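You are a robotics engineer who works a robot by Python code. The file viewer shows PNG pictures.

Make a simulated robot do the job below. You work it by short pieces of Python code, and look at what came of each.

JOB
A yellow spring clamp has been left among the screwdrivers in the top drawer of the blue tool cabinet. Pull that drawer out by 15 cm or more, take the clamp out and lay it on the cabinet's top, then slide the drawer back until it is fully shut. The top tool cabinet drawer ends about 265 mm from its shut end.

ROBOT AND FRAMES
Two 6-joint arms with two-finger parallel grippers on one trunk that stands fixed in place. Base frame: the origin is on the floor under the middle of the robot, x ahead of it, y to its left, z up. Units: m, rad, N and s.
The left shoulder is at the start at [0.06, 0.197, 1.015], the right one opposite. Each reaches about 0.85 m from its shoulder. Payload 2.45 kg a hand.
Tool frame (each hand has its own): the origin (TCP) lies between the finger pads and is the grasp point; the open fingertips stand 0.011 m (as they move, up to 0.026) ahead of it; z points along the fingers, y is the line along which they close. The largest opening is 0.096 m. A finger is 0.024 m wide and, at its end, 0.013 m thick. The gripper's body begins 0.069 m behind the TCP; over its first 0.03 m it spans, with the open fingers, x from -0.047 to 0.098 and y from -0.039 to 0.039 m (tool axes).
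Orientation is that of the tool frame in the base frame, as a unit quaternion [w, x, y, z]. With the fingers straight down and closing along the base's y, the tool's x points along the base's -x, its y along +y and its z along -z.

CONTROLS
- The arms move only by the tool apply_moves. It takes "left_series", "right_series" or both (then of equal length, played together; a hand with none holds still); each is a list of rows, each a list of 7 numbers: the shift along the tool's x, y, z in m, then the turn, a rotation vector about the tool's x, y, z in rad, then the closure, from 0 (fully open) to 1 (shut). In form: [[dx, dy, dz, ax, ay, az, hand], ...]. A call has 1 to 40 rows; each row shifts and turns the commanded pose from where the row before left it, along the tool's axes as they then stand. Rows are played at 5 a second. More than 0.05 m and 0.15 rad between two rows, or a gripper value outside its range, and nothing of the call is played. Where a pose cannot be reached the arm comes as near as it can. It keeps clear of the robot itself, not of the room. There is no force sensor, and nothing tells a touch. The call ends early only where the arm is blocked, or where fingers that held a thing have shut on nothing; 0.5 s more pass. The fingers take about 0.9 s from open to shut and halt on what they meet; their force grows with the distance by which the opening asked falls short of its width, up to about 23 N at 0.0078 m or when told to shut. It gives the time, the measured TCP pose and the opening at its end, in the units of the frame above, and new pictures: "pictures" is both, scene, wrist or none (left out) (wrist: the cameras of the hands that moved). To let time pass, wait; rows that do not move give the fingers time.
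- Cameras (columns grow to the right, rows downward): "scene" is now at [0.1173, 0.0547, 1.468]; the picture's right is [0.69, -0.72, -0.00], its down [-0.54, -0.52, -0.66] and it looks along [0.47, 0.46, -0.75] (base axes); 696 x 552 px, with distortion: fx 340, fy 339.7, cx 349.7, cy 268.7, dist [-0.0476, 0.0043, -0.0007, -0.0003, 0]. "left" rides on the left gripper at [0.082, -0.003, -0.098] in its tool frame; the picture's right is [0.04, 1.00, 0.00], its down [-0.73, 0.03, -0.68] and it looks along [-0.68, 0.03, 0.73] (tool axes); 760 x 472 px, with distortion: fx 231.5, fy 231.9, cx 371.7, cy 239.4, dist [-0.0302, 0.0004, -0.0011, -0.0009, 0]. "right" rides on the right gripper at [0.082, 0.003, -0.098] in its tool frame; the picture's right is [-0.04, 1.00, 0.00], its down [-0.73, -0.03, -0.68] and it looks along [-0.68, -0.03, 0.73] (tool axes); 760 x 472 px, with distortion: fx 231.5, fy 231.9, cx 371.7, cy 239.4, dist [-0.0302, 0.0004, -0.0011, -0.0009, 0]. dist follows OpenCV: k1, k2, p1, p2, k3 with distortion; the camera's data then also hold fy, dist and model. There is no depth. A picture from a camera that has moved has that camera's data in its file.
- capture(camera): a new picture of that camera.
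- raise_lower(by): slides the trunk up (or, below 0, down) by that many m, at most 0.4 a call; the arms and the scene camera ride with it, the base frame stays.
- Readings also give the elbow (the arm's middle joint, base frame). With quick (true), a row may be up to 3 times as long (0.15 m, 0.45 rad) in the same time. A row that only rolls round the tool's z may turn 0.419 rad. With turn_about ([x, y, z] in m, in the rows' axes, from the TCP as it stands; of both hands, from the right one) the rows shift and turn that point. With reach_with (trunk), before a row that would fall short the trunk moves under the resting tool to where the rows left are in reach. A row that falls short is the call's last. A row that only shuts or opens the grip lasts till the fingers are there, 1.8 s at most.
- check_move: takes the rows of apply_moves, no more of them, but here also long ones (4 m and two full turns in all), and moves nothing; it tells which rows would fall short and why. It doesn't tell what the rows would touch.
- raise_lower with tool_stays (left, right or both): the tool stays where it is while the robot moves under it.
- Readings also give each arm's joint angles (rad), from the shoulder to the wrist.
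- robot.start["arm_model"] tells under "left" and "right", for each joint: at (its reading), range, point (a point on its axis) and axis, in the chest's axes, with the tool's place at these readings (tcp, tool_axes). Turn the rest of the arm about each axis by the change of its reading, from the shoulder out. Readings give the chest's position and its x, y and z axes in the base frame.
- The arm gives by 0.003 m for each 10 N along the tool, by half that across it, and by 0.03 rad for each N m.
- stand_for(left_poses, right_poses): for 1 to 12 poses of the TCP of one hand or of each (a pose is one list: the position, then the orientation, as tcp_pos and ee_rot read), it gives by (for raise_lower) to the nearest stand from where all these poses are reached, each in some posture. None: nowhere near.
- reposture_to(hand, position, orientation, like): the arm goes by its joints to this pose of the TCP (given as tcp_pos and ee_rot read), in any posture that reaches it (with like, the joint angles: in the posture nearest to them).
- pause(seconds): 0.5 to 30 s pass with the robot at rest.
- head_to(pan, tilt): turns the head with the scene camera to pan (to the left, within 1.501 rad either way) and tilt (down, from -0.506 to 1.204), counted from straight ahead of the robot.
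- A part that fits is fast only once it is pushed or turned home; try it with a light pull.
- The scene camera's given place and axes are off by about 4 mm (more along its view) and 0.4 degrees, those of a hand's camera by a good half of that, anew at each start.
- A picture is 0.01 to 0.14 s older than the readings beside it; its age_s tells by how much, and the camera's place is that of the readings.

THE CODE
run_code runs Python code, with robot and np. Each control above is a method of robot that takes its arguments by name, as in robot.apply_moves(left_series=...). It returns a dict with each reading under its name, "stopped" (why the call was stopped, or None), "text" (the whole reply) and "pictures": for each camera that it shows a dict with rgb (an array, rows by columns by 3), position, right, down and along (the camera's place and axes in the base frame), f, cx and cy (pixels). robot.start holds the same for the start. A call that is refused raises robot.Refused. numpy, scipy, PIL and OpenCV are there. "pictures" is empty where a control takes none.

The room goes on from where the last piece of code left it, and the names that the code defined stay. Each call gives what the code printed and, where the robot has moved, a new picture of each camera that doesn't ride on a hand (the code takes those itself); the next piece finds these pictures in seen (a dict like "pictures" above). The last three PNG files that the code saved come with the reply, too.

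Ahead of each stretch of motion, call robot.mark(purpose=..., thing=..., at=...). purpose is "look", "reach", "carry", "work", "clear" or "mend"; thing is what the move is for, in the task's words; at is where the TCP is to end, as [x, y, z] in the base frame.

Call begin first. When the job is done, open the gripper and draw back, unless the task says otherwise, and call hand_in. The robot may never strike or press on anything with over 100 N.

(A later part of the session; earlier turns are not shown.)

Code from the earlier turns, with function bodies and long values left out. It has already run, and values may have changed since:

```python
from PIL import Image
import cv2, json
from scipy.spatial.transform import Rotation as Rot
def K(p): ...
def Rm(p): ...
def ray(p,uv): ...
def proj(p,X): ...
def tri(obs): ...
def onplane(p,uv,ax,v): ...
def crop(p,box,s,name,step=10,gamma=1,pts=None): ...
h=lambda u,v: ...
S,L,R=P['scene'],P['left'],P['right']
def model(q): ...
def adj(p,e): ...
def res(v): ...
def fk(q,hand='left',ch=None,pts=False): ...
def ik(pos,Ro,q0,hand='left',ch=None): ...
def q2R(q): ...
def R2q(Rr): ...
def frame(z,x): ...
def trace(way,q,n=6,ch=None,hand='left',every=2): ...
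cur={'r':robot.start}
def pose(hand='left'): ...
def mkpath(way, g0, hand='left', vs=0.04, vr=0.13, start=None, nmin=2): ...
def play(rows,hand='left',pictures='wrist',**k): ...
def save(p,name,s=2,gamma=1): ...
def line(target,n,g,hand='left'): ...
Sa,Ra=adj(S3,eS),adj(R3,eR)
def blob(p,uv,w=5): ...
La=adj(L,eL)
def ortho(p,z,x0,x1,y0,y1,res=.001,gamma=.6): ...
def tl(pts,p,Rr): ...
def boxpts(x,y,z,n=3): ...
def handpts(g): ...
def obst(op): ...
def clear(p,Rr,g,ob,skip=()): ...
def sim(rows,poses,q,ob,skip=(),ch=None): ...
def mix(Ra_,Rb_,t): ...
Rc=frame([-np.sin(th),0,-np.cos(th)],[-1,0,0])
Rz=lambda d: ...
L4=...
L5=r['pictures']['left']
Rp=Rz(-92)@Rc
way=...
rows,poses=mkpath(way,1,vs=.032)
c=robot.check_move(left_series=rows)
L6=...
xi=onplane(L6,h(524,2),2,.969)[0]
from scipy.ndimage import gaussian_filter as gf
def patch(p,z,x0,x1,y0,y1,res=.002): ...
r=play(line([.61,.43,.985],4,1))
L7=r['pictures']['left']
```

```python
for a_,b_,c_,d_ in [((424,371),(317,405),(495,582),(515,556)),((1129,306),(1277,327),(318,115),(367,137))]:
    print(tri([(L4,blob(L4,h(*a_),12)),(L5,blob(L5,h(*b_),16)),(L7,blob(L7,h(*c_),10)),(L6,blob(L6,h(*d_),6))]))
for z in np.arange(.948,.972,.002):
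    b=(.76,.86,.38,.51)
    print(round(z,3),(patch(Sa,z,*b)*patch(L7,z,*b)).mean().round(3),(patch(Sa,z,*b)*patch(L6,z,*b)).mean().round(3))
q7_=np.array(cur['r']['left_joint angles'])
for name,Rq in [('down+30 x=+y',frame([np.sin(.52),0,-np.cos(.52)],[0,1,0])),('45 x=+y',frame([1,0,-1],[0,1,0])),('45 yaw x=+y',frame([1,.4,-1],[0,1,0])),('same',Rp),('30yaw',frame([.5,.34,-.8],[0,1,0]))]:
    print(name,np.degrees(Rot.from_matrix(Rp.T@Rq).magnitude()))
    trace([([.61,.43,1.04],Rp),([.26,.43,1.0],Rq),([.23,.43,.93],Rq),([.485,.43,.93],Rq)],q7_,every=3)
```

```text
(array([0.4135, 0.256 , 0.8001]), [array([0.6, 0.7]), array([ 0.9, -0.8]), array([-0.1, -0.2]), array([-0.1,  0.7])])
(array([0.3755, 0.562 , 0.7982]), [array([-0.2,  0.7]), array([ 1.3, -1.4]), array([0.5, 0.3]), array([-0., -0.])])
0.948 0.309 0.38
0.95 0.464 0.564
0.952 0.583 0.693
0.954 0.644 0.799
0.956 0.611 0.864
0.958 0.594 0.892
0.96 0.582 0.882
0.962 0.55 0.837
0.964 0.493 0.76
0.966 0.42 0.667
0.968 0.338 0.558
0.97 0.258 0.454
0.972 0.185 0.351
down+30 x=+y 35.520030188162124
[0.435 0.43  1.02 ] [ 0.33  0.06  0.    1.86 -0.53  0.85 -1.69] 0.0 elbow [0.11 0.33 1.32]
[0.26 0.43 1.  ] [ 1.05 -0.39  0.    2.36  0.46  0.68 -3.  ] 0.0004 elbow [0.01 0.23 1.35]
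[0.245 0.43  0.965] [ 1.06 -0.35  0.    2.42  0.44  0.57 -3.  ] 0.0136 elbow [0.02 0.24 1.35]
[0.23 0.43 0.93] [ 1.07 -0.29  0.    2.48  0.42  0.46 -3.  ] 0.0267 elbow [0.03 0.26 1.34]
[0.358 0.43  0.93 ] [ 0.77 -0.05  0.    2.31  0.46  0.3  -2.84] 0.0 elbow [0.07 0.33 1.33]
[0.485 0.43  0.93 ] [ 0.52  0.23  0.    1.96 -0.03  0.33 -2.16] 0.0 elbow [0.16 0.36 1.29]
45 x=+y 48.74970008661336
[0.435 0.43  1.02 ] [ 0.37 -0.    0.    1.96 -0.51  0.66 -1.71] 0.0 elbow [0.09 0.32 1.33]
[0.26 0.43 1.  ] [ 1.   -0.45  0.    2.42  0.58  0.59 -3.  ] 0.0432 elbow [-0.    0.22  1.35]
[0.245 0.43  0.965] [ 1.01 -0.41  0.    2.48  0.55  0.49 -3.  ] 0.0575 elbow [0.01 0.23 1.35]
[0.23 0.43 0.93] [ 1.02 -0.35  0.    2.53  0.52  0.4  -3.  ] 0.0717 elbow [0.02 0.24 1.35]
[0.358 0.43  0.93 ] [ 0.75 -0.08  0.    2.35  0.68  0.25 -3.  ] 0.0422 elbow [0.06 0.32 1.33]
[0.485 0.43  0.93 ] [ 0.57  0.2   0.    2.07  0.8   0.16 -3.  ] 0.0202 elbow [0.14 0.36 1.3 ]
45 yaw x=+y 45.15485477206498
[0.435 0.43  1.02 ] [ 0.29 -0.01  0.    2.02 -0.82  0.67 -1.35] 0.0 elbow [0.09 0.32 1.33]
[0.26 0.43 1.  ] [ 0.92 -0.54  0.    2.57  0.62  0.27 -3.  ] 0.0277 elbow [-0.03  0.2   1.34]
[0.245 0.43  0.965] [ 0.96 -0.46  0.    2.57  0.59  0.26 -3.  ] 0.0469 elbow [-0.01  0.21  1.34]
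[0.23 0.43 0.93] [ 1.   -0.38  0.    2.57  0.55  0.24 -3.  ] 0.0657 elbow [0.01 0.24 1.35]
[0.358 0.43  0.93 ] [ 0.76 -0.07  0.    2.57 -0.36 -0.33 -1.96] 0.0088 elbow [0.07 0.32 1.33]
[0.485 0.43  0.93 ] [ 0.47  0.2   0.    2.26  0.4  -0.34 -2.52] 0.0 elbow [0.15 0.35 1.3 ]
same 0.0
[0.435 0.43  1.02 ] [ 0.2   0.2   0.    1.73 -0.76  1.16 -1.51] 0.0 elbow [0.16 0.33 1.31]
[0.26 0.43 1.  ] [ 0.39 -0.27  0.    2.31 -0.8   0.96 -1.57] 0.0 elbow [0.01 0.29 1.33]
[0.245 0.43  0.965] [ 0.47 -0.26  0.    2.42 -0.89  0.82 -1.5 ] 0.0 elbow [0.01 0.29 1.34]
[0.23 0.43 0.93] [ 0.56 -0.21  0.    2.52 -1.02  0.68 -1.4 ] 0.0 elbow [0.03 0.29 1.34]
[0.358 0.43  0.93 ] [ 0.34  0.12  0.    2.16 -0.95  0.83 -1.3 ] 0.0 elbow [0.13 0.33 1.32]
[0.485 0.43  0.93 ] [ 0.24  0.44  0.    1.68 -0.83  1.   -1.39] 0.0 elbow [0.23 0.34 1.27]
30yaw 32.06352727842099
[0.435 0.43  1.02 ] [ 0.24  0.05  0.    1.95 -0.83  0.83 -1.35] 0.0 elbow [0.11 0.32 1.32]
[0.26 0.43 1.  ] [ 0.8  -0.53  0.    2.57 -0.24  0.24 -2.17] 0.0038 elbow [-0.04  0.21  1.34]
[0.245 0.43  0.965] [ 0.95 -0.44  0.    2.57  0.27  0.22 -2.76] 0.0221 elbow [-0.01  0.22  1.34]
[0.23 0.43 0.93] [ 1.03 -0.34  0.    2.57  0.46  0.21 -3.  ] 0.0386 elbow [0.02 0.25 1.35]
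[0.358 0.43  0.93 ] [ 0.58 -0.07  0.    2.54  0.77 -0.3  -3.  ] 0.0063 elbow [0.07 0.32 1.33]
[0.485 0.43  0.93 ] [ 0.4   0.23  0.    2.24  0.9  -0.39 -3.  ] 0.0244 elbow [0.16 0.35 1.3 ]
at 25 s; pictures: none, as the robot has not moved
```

```python
Ry=lambda d:Rot.from_rotvec([0,np.radians(d),0]).as_matrix()
Rp90=Rz(-90)@Rc
for name,Rq,y in [('lean20,tilt20',Ry(-20)@Rp90,.48),('lean20,tilt15',Ry(-15)@Rp90,.48),('cam back tilt 25',frame([np.sin(.436),0,-np.cos(.436)],[-1,0,0]),.46),('cam back tilt 30',frame([np.sin(.52),0,-np.cos(.52)],[-1,0,0]),.48)]:
    print(name,np.degrees(Rot.from_matrix(Rp.T@Rq).magnitude()))
    trace([([.61,.43,1.04],Rp),([.26,y,1.0],Rq),([.225,y,.935],Rq),([.485,y,.935],Rq)],q7_,every=2)
```

```text
lean20,tilt20 20.098738786362155
[0.493 0.447 1.027] [ 0.21  0.3   0.    1.55 -0.74  1.1  -1.53] 0.0 elbow [0.19 0.33 1.3 ]
[0.377 0.463 1.013] [ 0.39 -0.06  0.    2.05 -0.79  0.79 -1.5 ] 0.0 elbow [0.07 0.32 1.33]
[0.26 0.48 1.  ] [ 0.8  -0.37  0.    2.37 -0.5   0.44 -1.99] 0.0 elbow [-0.    0.25  1.34]
[0.248 0.48  0.978] [ 0.87 -0.36  0.    2.43 -0.49  0.34 -2.04] 0.0 elbow [0.   0.25 1.34]
[0.237 0.48  0.957] [ 0.95 -0.33  0.    2.49 -0.46  0.24 -2.11] 0.0 elbow [0.02 0.25 1.34]
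[0.225 0.48  0.935] [ 1.02 -0.29  0.    2.54 -0.42  0.13 -2.2 ] 0.0 elbow [0.03 0.26 1.34]
[0.312 0.48  0.935] [ 0.71 -0.11  0.    2.39 -1.14  0.3  -1.26] 0.0 elbow [0.06 0.31 1.33]
[0.398 0.48  0.935] [ 0.52  0.09  0.    2.16 -1.12  0.44 -1.16] 0.0 elbow [0.12 0.34 1.31]
[0.485 0.48  0.935] [ 0.41  0.29  0.    1.87 -1.    0.55 -1.21] 0.0 elbow [0.18 0.35 1.29]
lean20,tilt15 15.131990189354394
[0.493 0.447 1.027] [ 0.21  0.32  0.    1.52 -0.73  1.14 -1.54] 0.0 elbow [0.2  0.33 1.29]
[0.377 0.463 1.013] [ 0.37 -0.03  0.    2.01 -0.78  0.86 -1.52] 0.0 elbow [0.08 0.32 1.33]
[0.26 0.48 1.  ] [ 0.73 -0.34  0.    2.33 -0.62  0.56 -1.87] 0.0 elbow [0.   0.26 1.34]
[0.248 0.48  0.978] [ 0.8  -0.33  0.    2.39 -0.65  0.46 -1.87] 0.0 elbow [0.01 0.26 1.34]
[0.237 0.48  0.957] [ 0.87 -0.31  0.    2.45 -0.69  0.36 -1.86] 0.0 elbow [0.02 0.26 1.34]
[0.225 0.48  0.935] [ 0.94 -0.28  0.    2.51 -0.78  0.25 -1.81] 0.0 elbow [0.03 0.27 1.34]
[0.312 0.48  0.935] [ 0.66 -0.09  0.    2.34 -1.04  0.42 -1.35] 0.0 elbow [0.06 0.32 1.33]
[0.398 0.48  0.935] [ 0.49  0.12  0.    2.1  -1.01  0.55 -1.27] 0.0 elbow [0.13 0.34 1.31]
[0.485 0.48  0.935] [ 0.39  0.33  0.    1.8  -0.92  0.67 -1.32] 0.0 elbow [0.19 0.35 1.28]
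cam back tilt 25 100.1439478176578
[0.493 0.44  1.027] [ 0.27  0.34  0.    1.41 -0.5   1.2  -1.22] 0.0 elbow [0.2  0.34 1.29]
[0.377 0.45  1.013] [ 0.54 -0.03  0.    1.9  -0.25  0.88 -1.  ] 0.0 elbow [0.08 0.32 1.33]
[0.26 0.46 1.  ] [ 1.04 -0.31  0.    2.23  0.32  0.73 -1.3 ] 0.0 elbow [0.03 0.26 1.35]
[0.248 0.46  0.978] [ 1.11 -0.29  0.    2.29  0.39  0.68 -1.43] 0.0 elbow [0.03 0.26 1.34]
[0.237 0.46  0.957] [ 1.17 -0.26  0.    2.34  0.47  0.63 -1.58] 0.0 elbow [0.04 0.27 1.34]
[0.225 0.46  0.935] [ 1.23 -0.22  0.    2.39  0.57  0.58 -1.73] 0.0 elbow [0.05 0.28 1.34]
[0.312 0.46  0.935] [ 0.91 -0.09  0.    2.27  0.34  0.45 -1.26] 0.0 elbow [0.06 0.32 1.33]
[0.398 0.46  0.935] [ 0.7   0.08  0.    2.07  0.08  0.44 -0.84] 0.0 elbow [0.11 0.35 1.31]
[0.485 0.46  0.935] [ 0.55  0.27  0.    1.81 -0.09  0.51 -0.57] 0.0 elbow [0.17 0.37 1.29]
cam back tilt 30 101.88477320527619
[0.493 0.447 1.027] [ 0.3   0.33  0.    1.42 -0.47  1.17 -1.25] 0.0 elbow [0.19 0.34 1.29]
[0.377 0.463 1.013] [ 0.6  -0.03  0.    1.9  -0.16  0.83 -1.12] 0.0 elbow [0.08 0.33 1.33]
[0.26 0.48 1.  ] [ 1.15 -0.27  0.    2.21  0.51  0.75 -1.55] 0.0 elbow [0.04 0.26 1.34]
[0.248 0.48  0.978] [ 1.21 -0.24  0.    2.26  0.59  0.71 -1.68] 0.0 elbow [0.04 0.27 1.34]
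[0.237 0.48  0.957] [ 1.27 -0.21  0.    2.3   0.67  0.67 -1.82] 0.0 elbow [0.05 0.28 1.34]
[0.225 0.48  0.935] [ 1.33 -0.17  0.    2.34  0.76  0.64 -1.97] 0.0 elbow [0.05 0.29 1.34]
[0.312 0.48  0.935] [ 1.01 -0.06  0.    2.24  0.61  0.47 -1.59] 0.0 elbow [0.07 0.32 1.33]
[0.398 0.48  0.935] [ 0.78  0.09  0.    2.07  0.36  0.4  -1.17] 0.0 elbow [0.11 0.35 1.31]
[0.485 0.48  0.935] [ 0.62  0.27  0.    1.82  0.12  0.44 -0.81] 0.0 elbow [0.16 0.37 1.28]
at 25 s; pictures: none, as the robot has not moved
```

```python
Rq=frame([np.sin(.5236),0,-np.cos(.5236)],[-1,0,0]);YP=.46;ZP=.9335
way=[([.607,.43,1.03],Rp,.2),([.53,.435,1.06],mix(Rp,Rq,.18),.3),([.31,.455,1.03],mix(Rp,Rq,.8),.85),([.238,YP,.985],Rq,1),([.232,YP,ZP],Rq,1)]
rows,poses=mkpath(way,.2);print(len(rows))
sim(rows,poses,q7_,obst(.235))
c=robot.check_move(left_series=rows+[[*(Rq.T@np.array([.255,0,0])),0,0,0,1]]);print(c['text'])
if 'every row is in reach' in c['text']:
    p_,R_=pose()
    robot.mark(purpose='carry',thing='yellow spring clamp',at=(p_+[0,0,-.0035]).tolist())
    r=play([[*(R_.T@np.array([0,0,-.0035])),0,0,0,1],[0]*6+[.2]])
    L8=r['pictures']['left'];save(L8,'a.png',gamma=.7)
    if r['stopped'] is None and r['left_width']>.07:
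        robot.mark(purpose='reach',thing='top drawer handle',at=[.232,YP,ZP])
        rows,poses=mkpath(way,.2)
        r=play(rows)
        L9=r['pictures']['left'];save(L9,'b.png',gamma=.7)
        R9=robot.capture(camera='right')['pictures']['right'];crop(R9,(380,0,760,330),3,'c.png',20,gamma=.7)
```

```text
18
[0.609 0.429 1.005] [ 0.14  0.81  0.    0.76 -0.69  1.46 -1.71] 0.0 ('mallet', np.float64(0.012))
[0.607 0.43  1.031] [ 0.13  0.82  0.    0.66 -0.69  1.55 -1.76] 0.0 ('mallet', np.float64(0.02))
[0.583 0.432 1.049] [ 0.14  0.69  0.    0.81 -0.64  1.51 -1.63] 0.0 ('mallet', np.float64(0.051))
[0.544 0.434 1.059] [ 0.17  0.52  0.    1.06 -0.59  1.42 -1.5 ] 0.0 ('cab', np.float64(0.07))
[0.514 0.436 1.06 ] [ 0.21  0.4   0.    1.23 -0.54  1.34 -1.39] 0.0 ('cab', np.float64(0.074))
[0.487 0.438 1.059] [ 0.25  0.3   0.    1.37 -0.5   1.27 -1.3 ] 0.0 ('cab', np.float64(0.075))
[0.461 0.441 1.057] [ 0.29  0.21  0.    1.49 -0.45  1.2  -1.23] 0.0 ('cab', np.float64(0.081))
[0.436 0.443 1.054] [ 0.35  0.12  0.    1.61 -0.39  1.13 -1.17] 0.0 ('cab', np.float64(0.095))
[0.411 0.446 1.051] [ 0.41  0.04  0.    1.71 -0.33  1.06 -1.13] 0.0 ('front', np.float64(0.11))
[0.387 0.448 1.047] [ 0.48 -0.04  0.    1.81 -0.26  0.99 -1.11] 0.0 ('front', np.float64(0.096))
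[0.362 0.45  1.042] [ 0.56 -0.11  0.    1.9  -0.18  0.92 -1.11] 0.0 ('front', np.float64(0.083))
[0.338 0.453 1.037] [ 0.66 -0.18  0.    1.98 -0.07  0.86 -1.14] 0.0 ('front', np.float64(0.075))
[0.312 0.455 1.031] [ 0.78 -0.24  0.    2.07  0.05  0.81 -1.21] 0.0 ('front', np.float64(0.069))
[0.283 0.457 1.021] [ 0.93 -0.3   0.    2.16  0.22  0.78 -1.35] 0.0 ('handle', np.float64(0.062))
[0.253 0.459 1.004] [ 1.11 -0.33  0.    2.25  0.42  0.76 -1.54] 0.0 ('handle', np.float64(0.049))
[0.237 0.46  0.982] [ 1.24 -0.31  0.    2.33  0.6   0.72 -1.71] 0.0 ('handle', np.float64(0.036))
[0.233 0.46  0.952] [ 1.27 -0.25  0.    2.38  0.71  0.64 -1.86] 0.0 ('handle', np.float64(0.014))
[0.232 0.46  0.934] [ 1.28 -0.2   0.    2.41  0.78  0.6  -1.96] 0.0 ('handle', np.float64(0.014))
every row is in reach
stopped None t 25.4 [0.6084, 0.4287, 0.9815] [-0.121, 0.709, 0.684, 0.126] w 0.0765 [0.155, 0.799, 0.0, 0.857, -0.698, 1.393, -1.669] chest [-0.0001, -0.0, 1.0137]
stopped None t 29.5 [0.2321, 0.4603, 0.9315] [0.259, 0.0, 0.966, -0.002] w 0.0 [1.293, -0.199, 0.0, 2.407, 0.784, 0.607, -1.972] chest [-0.0004, -0.0, 1.0138]
at 29 s; pictures: scene, a.png, b.png, c.png
```

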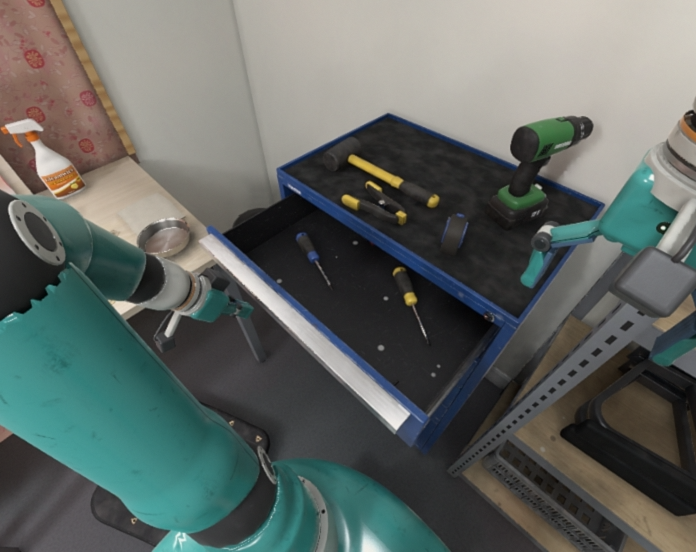

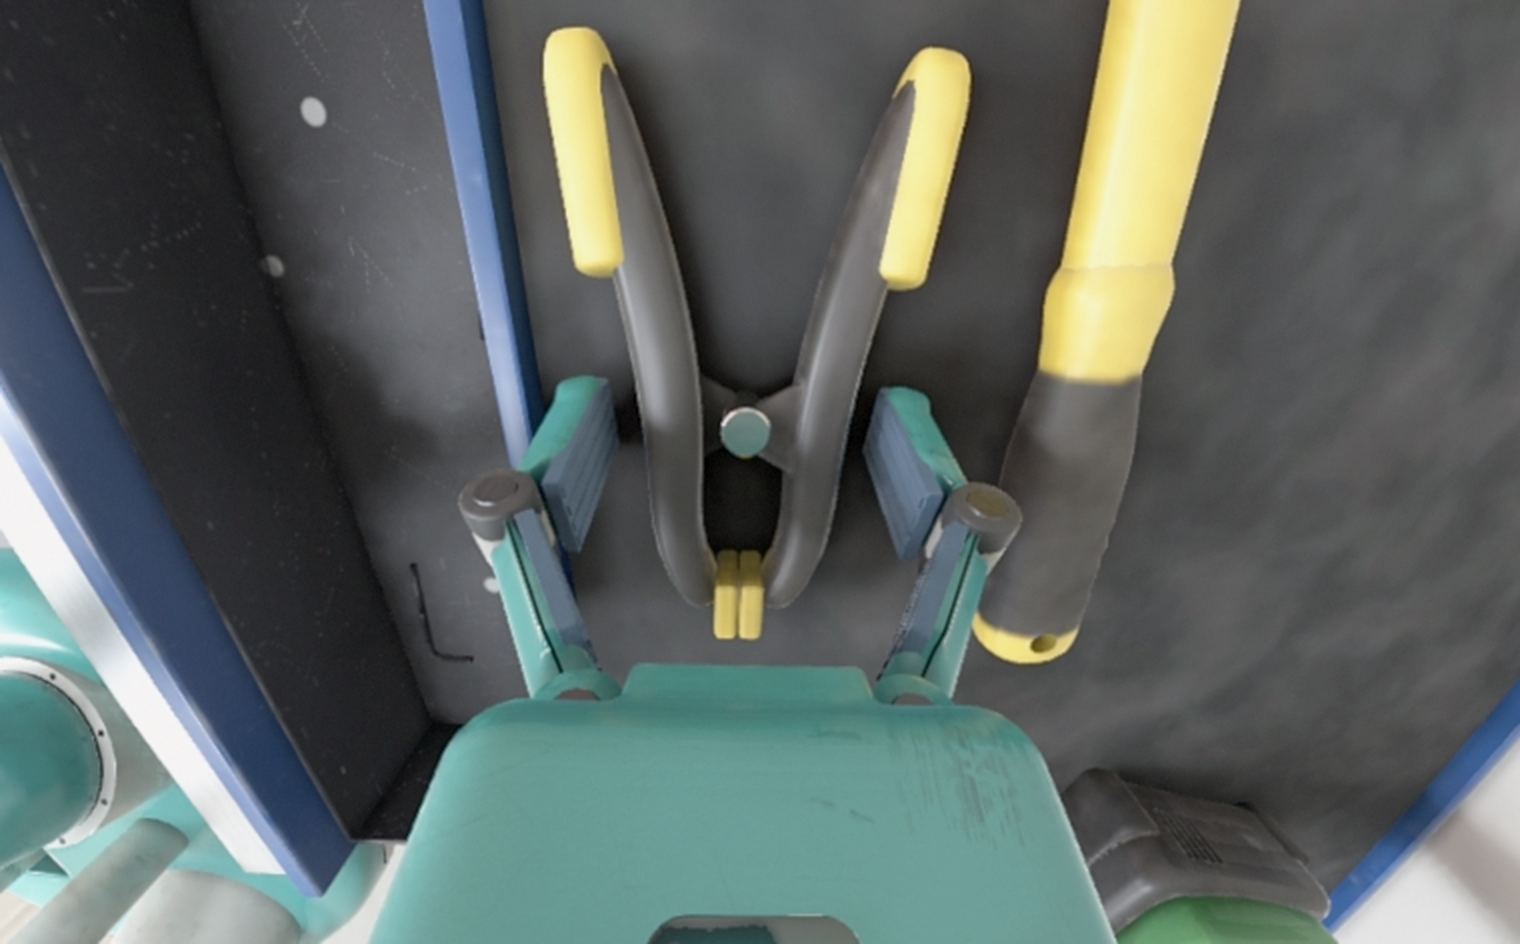

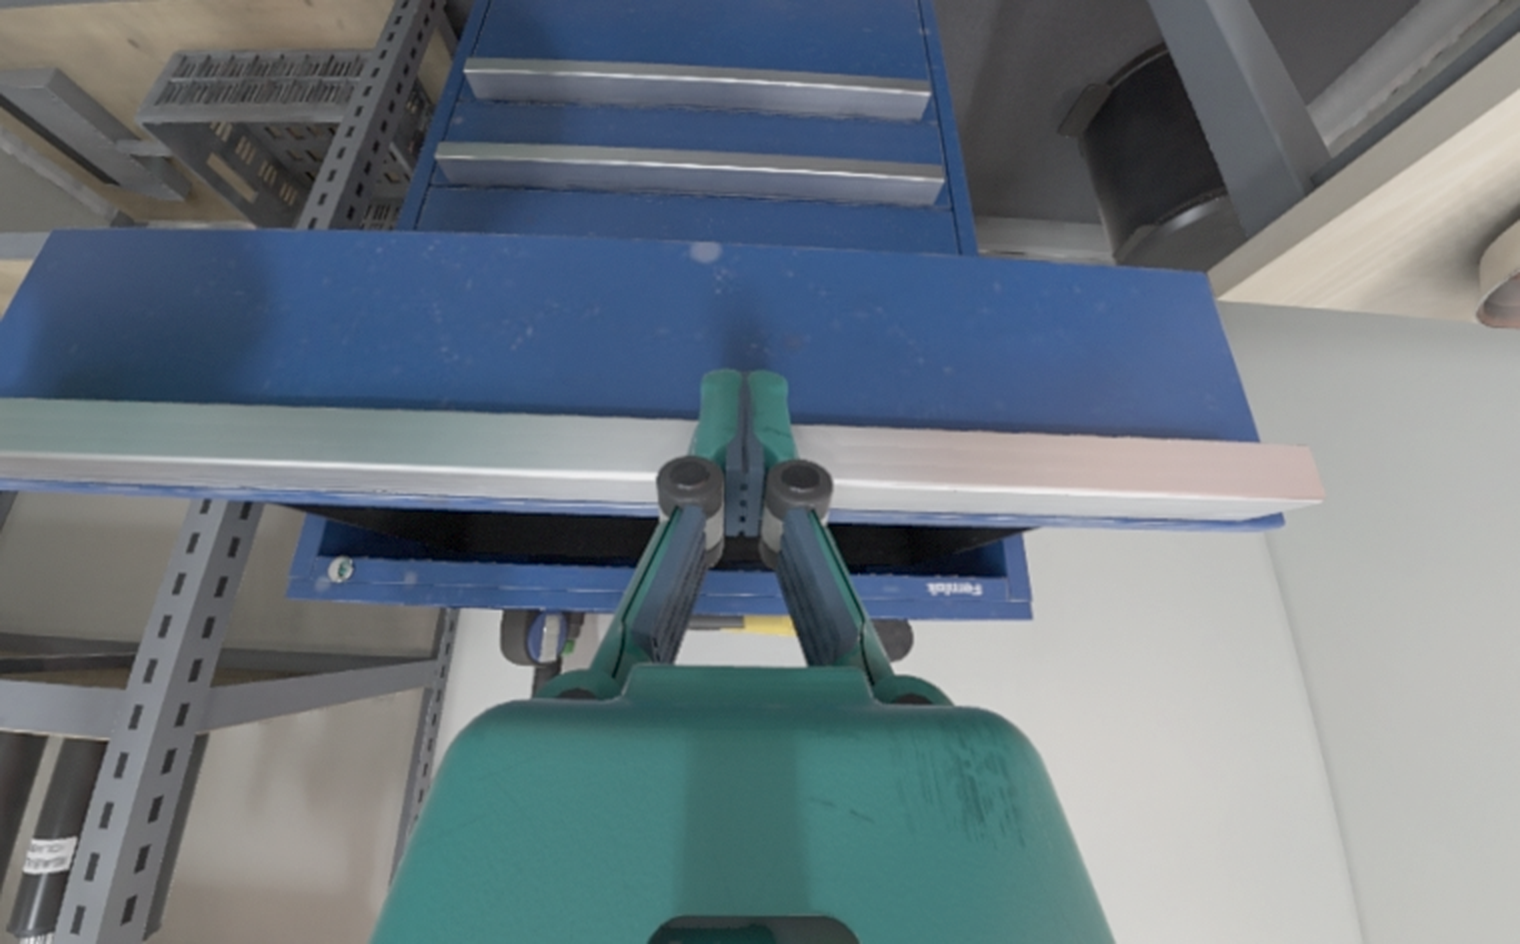

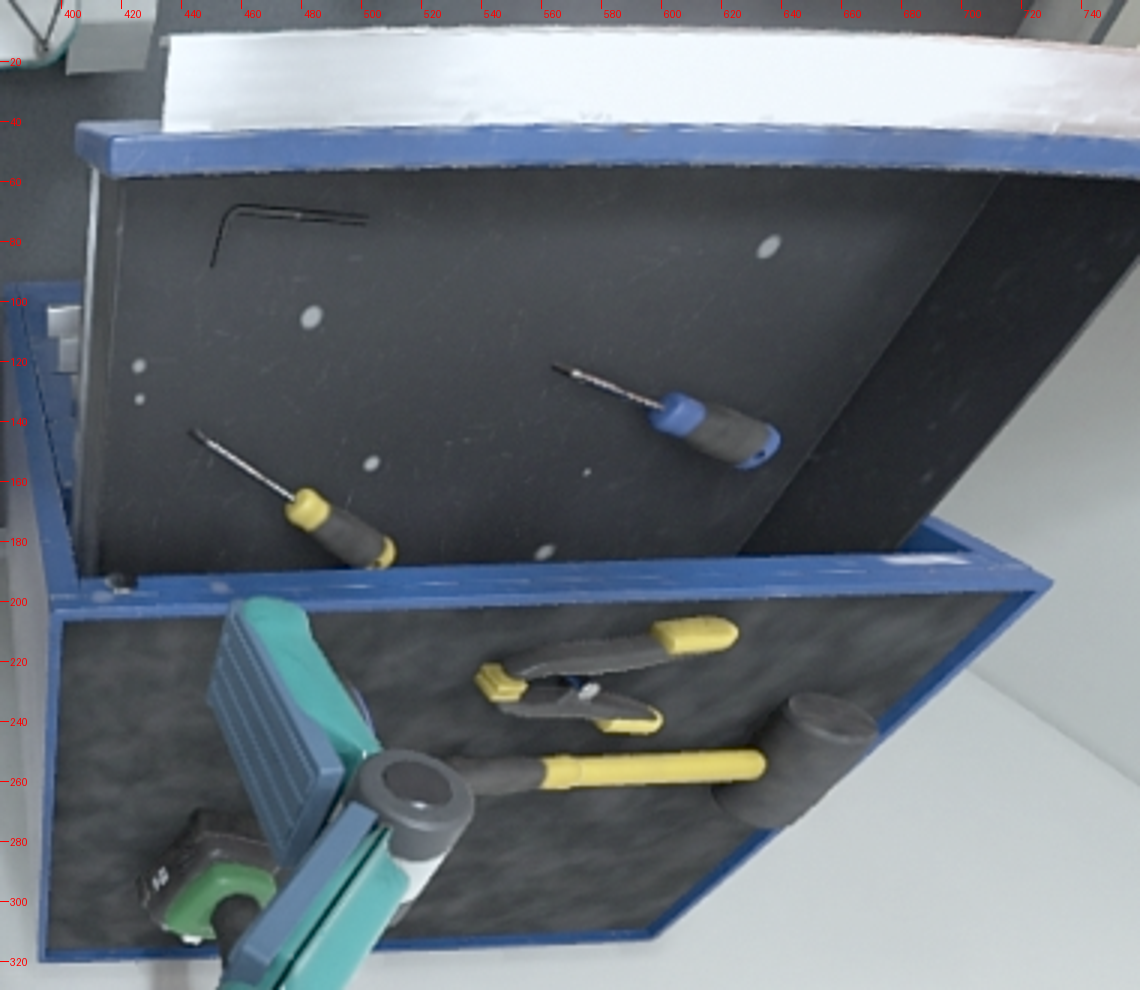

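```python
print([onplane(L9,h(*uv),0,.268) for uv in[(650,417),(650,472)]])
robot.mark(purpose='work',thing='top drawer',at=[.482,YP,.932])
r=play(line([.468,YP,.932],18,1))
L10=r['pictures']['left'];save(L10,'a.png',gamma=.7)
R10=robot.capture(camera='right')['pictures']['right'];crop(R10,(390,130,490,220),10,'b.png');crop(R10,(560,90,740,220),6,'c.png')
```

```text
[array([0.268 , 0.4273, 0.903 ]), array([0.268 , 0.4291, 0.9243])]
stopped None t 33.3 [0.4675, 0.4601, 0.9334] [0.258, 0.001, 0.966, -0.002] w 0.0 [0.613, 0.211, 0.0, 1.932, 0.127, 0.387, -0.812] chest [-0.0004, 0.0001, 1.0138]
at 33 s; pictures: scene, a.png, b.png, c.png
```

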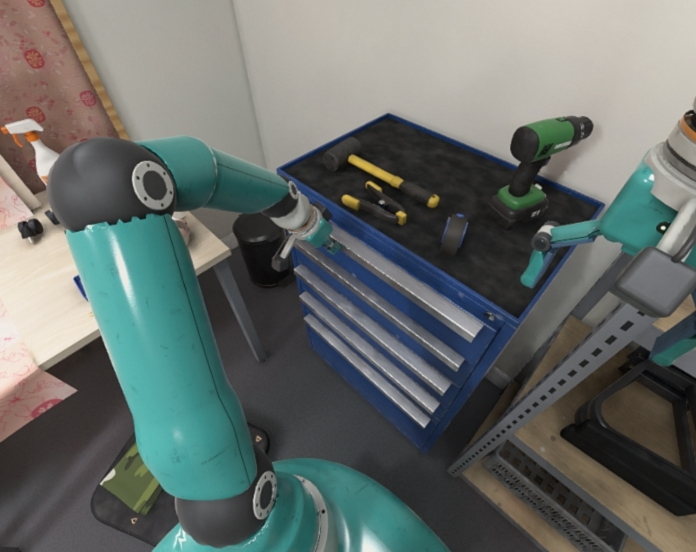

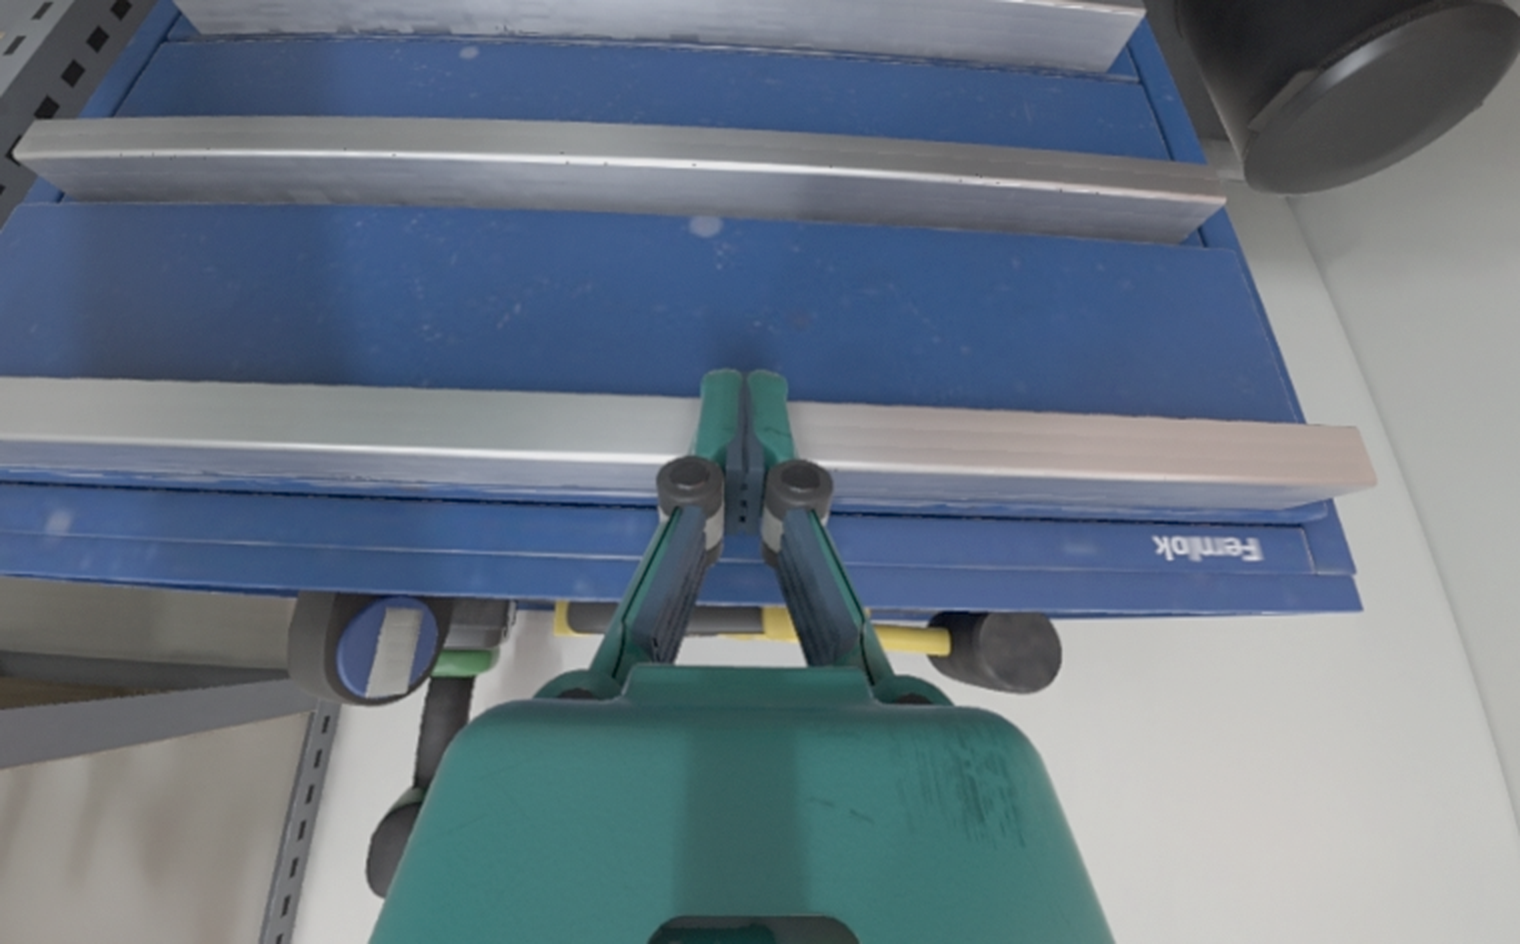

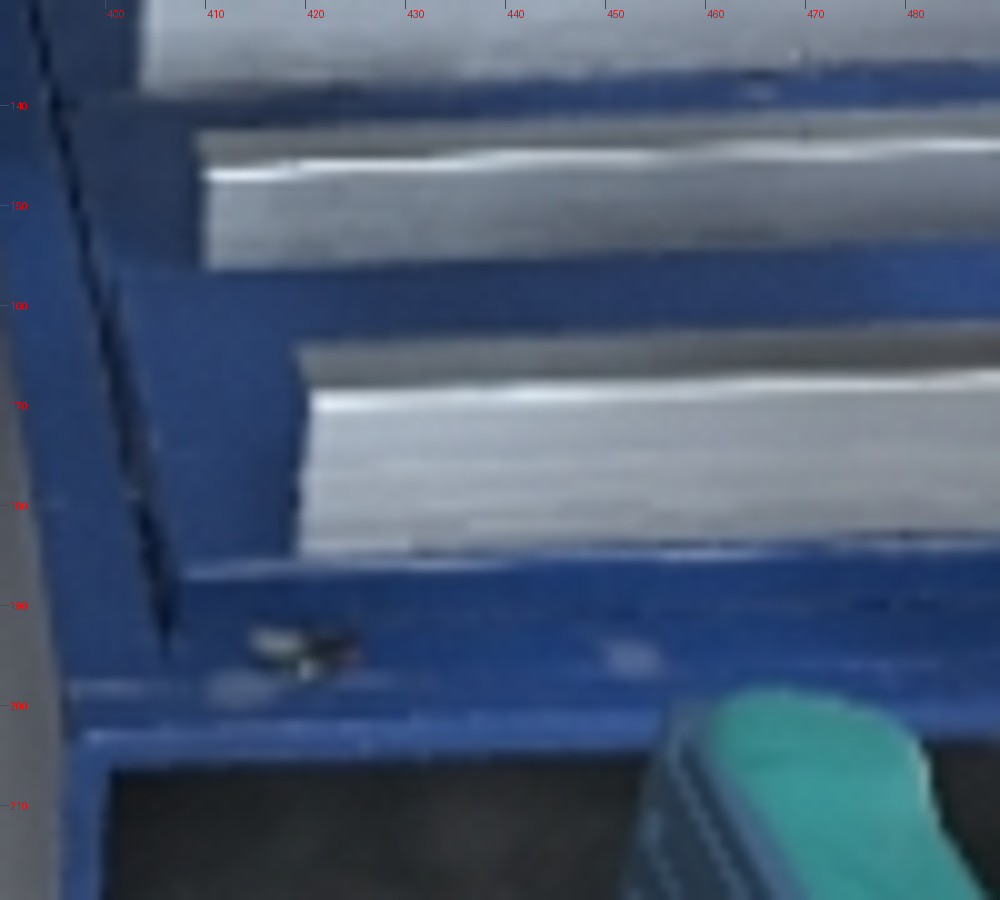

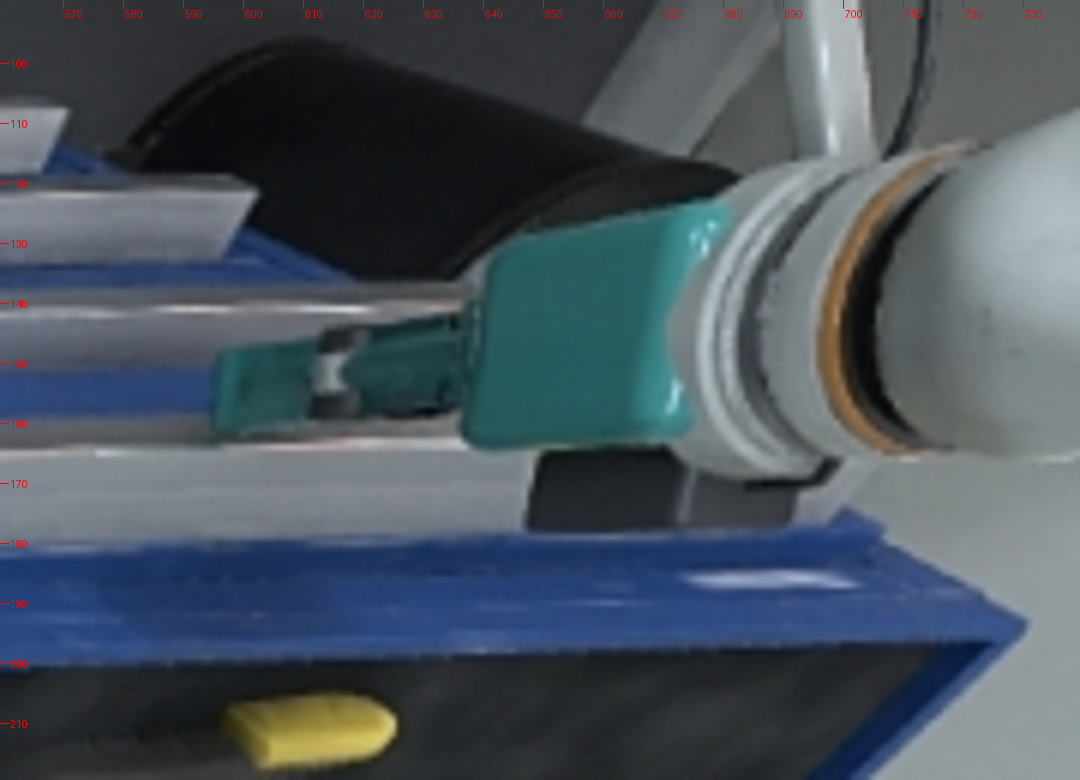

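```python
def ridge(p,v0,v1,us=range(424,452)):
    o=[]
    for u in us:
        a=p['rgb'][v0:v1,u].astype(float).mean(1);i=int(np.argmax(a[1:-1]))+1
        o.append(v0+i+.5*(a[i-1]-a[i+1])/(a[i-1]-2*a[i]+a[i+1]))
    return np.mean(o)
def gap(p):
    ref=ridge(p,142,151)-ridge(R,142,151)
    return onplane(R,(438,ridge(R,164,181)),2,.926)[0]-onplane(R,(438,ridge(p,164,181)-ref),2,.926)[0]
g=gap(R10);print('gap',g)
if .008<g<.018:
    p_,_=pose();tgt=p_+[g+.0025,0,-.0005]
    robot.mark(purpose='work',thing='top drawer',at=tgt.tolist())
    r=play(line(tgt,4,1))
    L11=r['pictures']['left'];save(L11,'a.png',gamma=.7)
    R11=robot.capture(camera='right')['pictures']['right'];crop(R11,(390,130,490,220),10,'b.png');print('gap',gap(R11),tgt)
```

```text
gap 0.012150892016664527
stopped None t 34.3 [0.4815, 0.4603, 0.9335] [0.259, 0.001, 0.966, -0.002] w 0.0 [0.593, 0.241, 0.0, 1.89, 0.091, 0.396, -0.761] chest [-0.0009, 0.0002, 1.0138]
gap 4.408593916627179e-05 [0.4822 0.4601 0.9329]
at 34 s; pictures: scene, a.png, b.png
```

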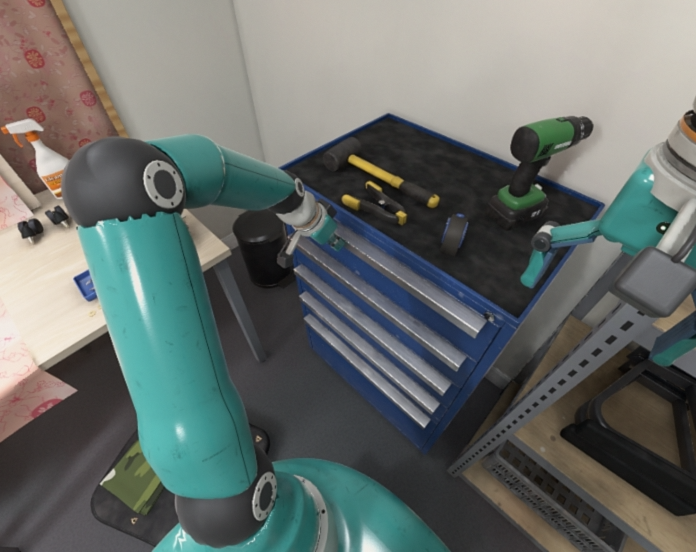

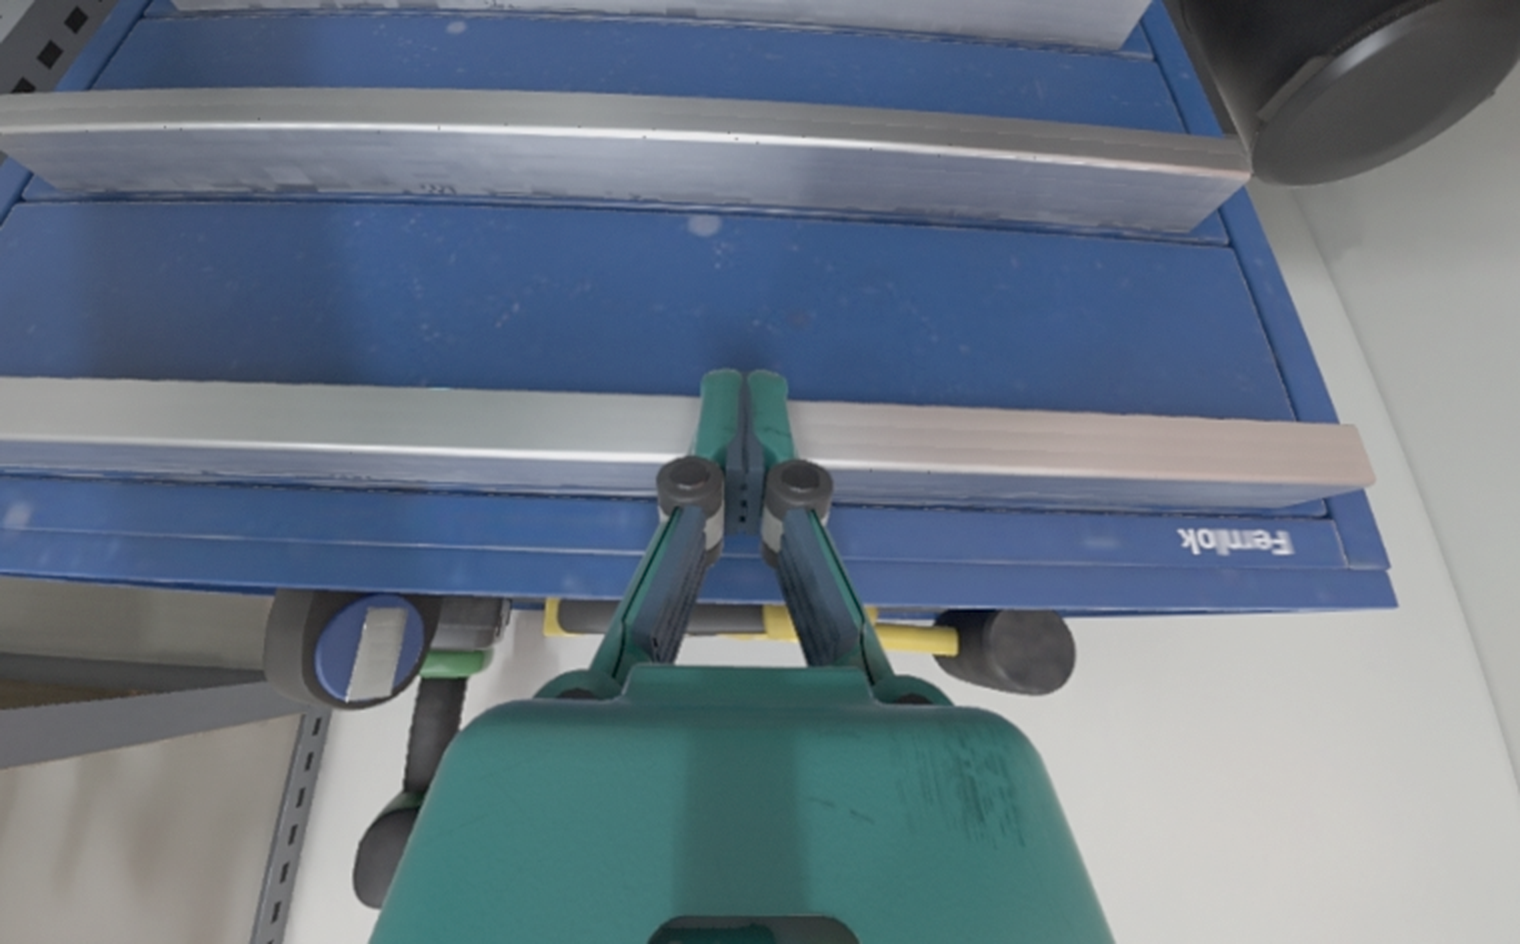

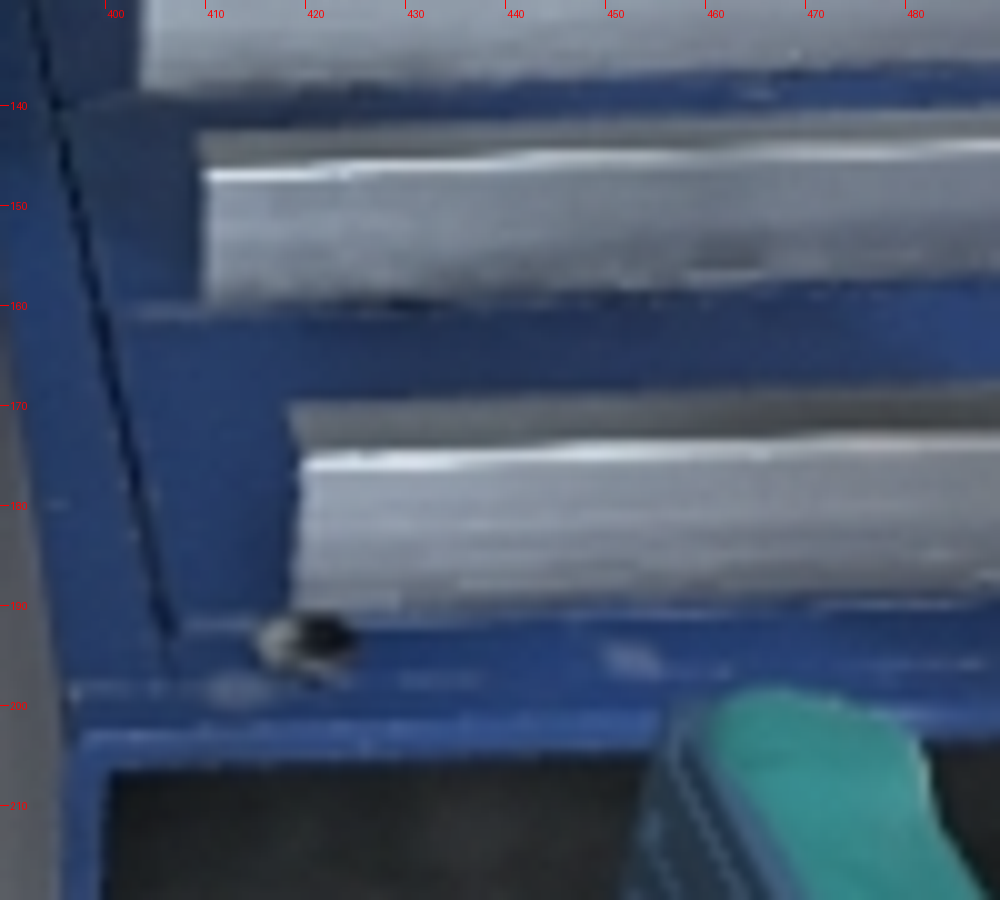

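```python
E=[.36,YP,1.03]
robot.mark(purpose='clear',thing='top drawer',at=E)
rows,_=mkpath([([.455,YP,.945],Rq,.9),(E,Rq,0)],1,vs=.03)
r=play(rows)
R12=robot.capture(camera='right')['pictures']['right'];print('gap',gap(R12))
S12=robot.capture(camera='scene')['pictures']['scene']
a=np.hstack([S['rgb'][100:460,265:615],S12['rgb'][100:460,265:615]]);Image.fromarray(a).resize((1400,720),Image.LANCZOS).save('a.png')
crop(R12,(380,80,760,330),3,'b.png',20,gamma=.7)
```

```text
stopped None t 36.2 [0.3625, 0.4589, 1.0286] [0.26, -0.001, 0.965, 0.001] w 0.096 [0.749, -0.176, 0.0, 2.051, 0.206, 0.665, -0.965] chest [-0.0002, 0.0001, 1.0138]
gap 1.5296561517441631e-07
at 36 s; pictures: scene, a.png, b.png
```

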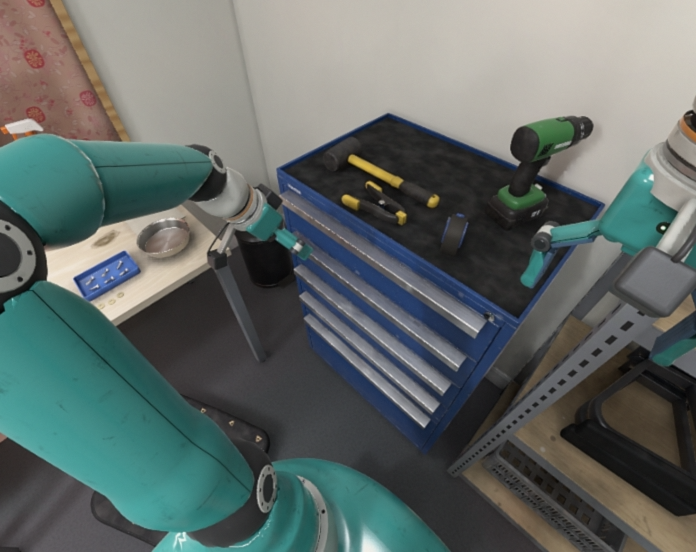

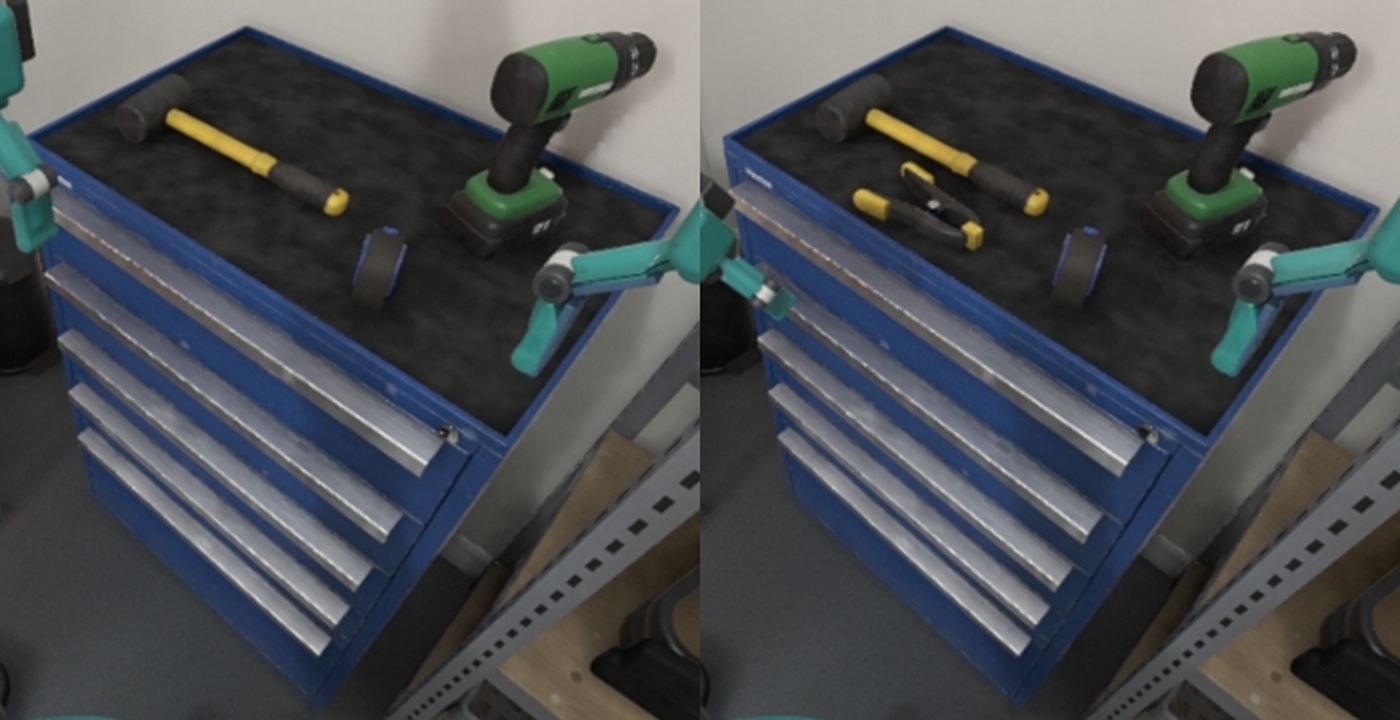

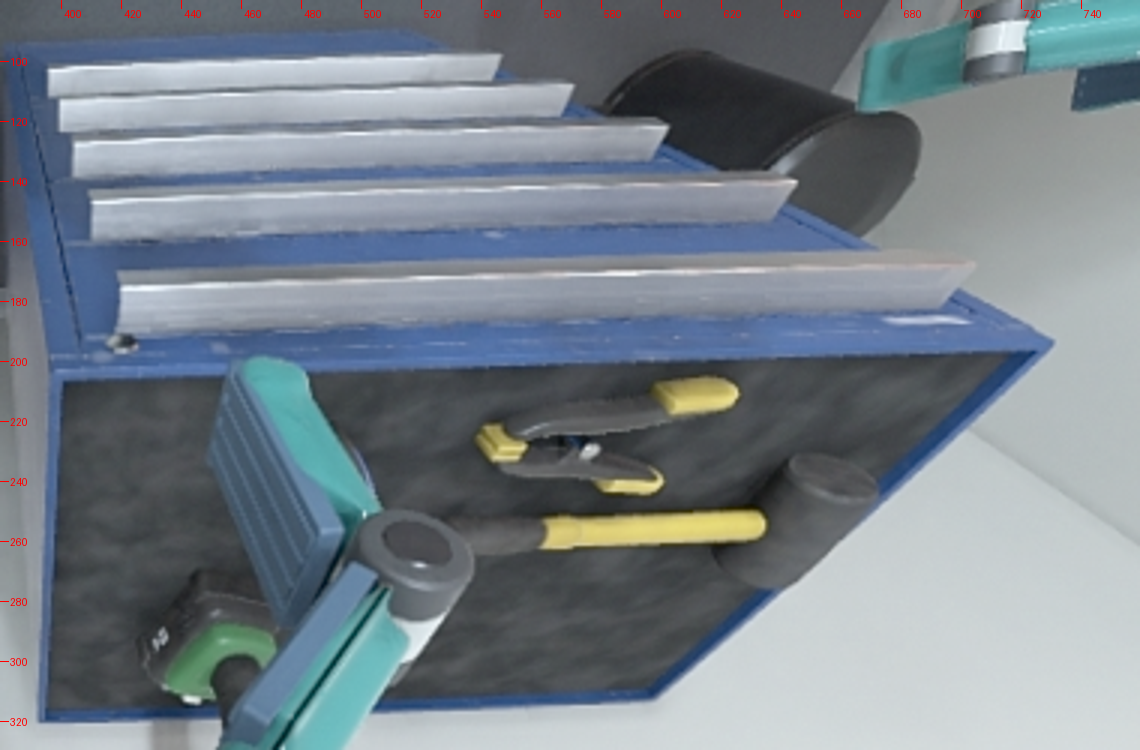

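Request:
hand_in()

```text
Handed in.
```

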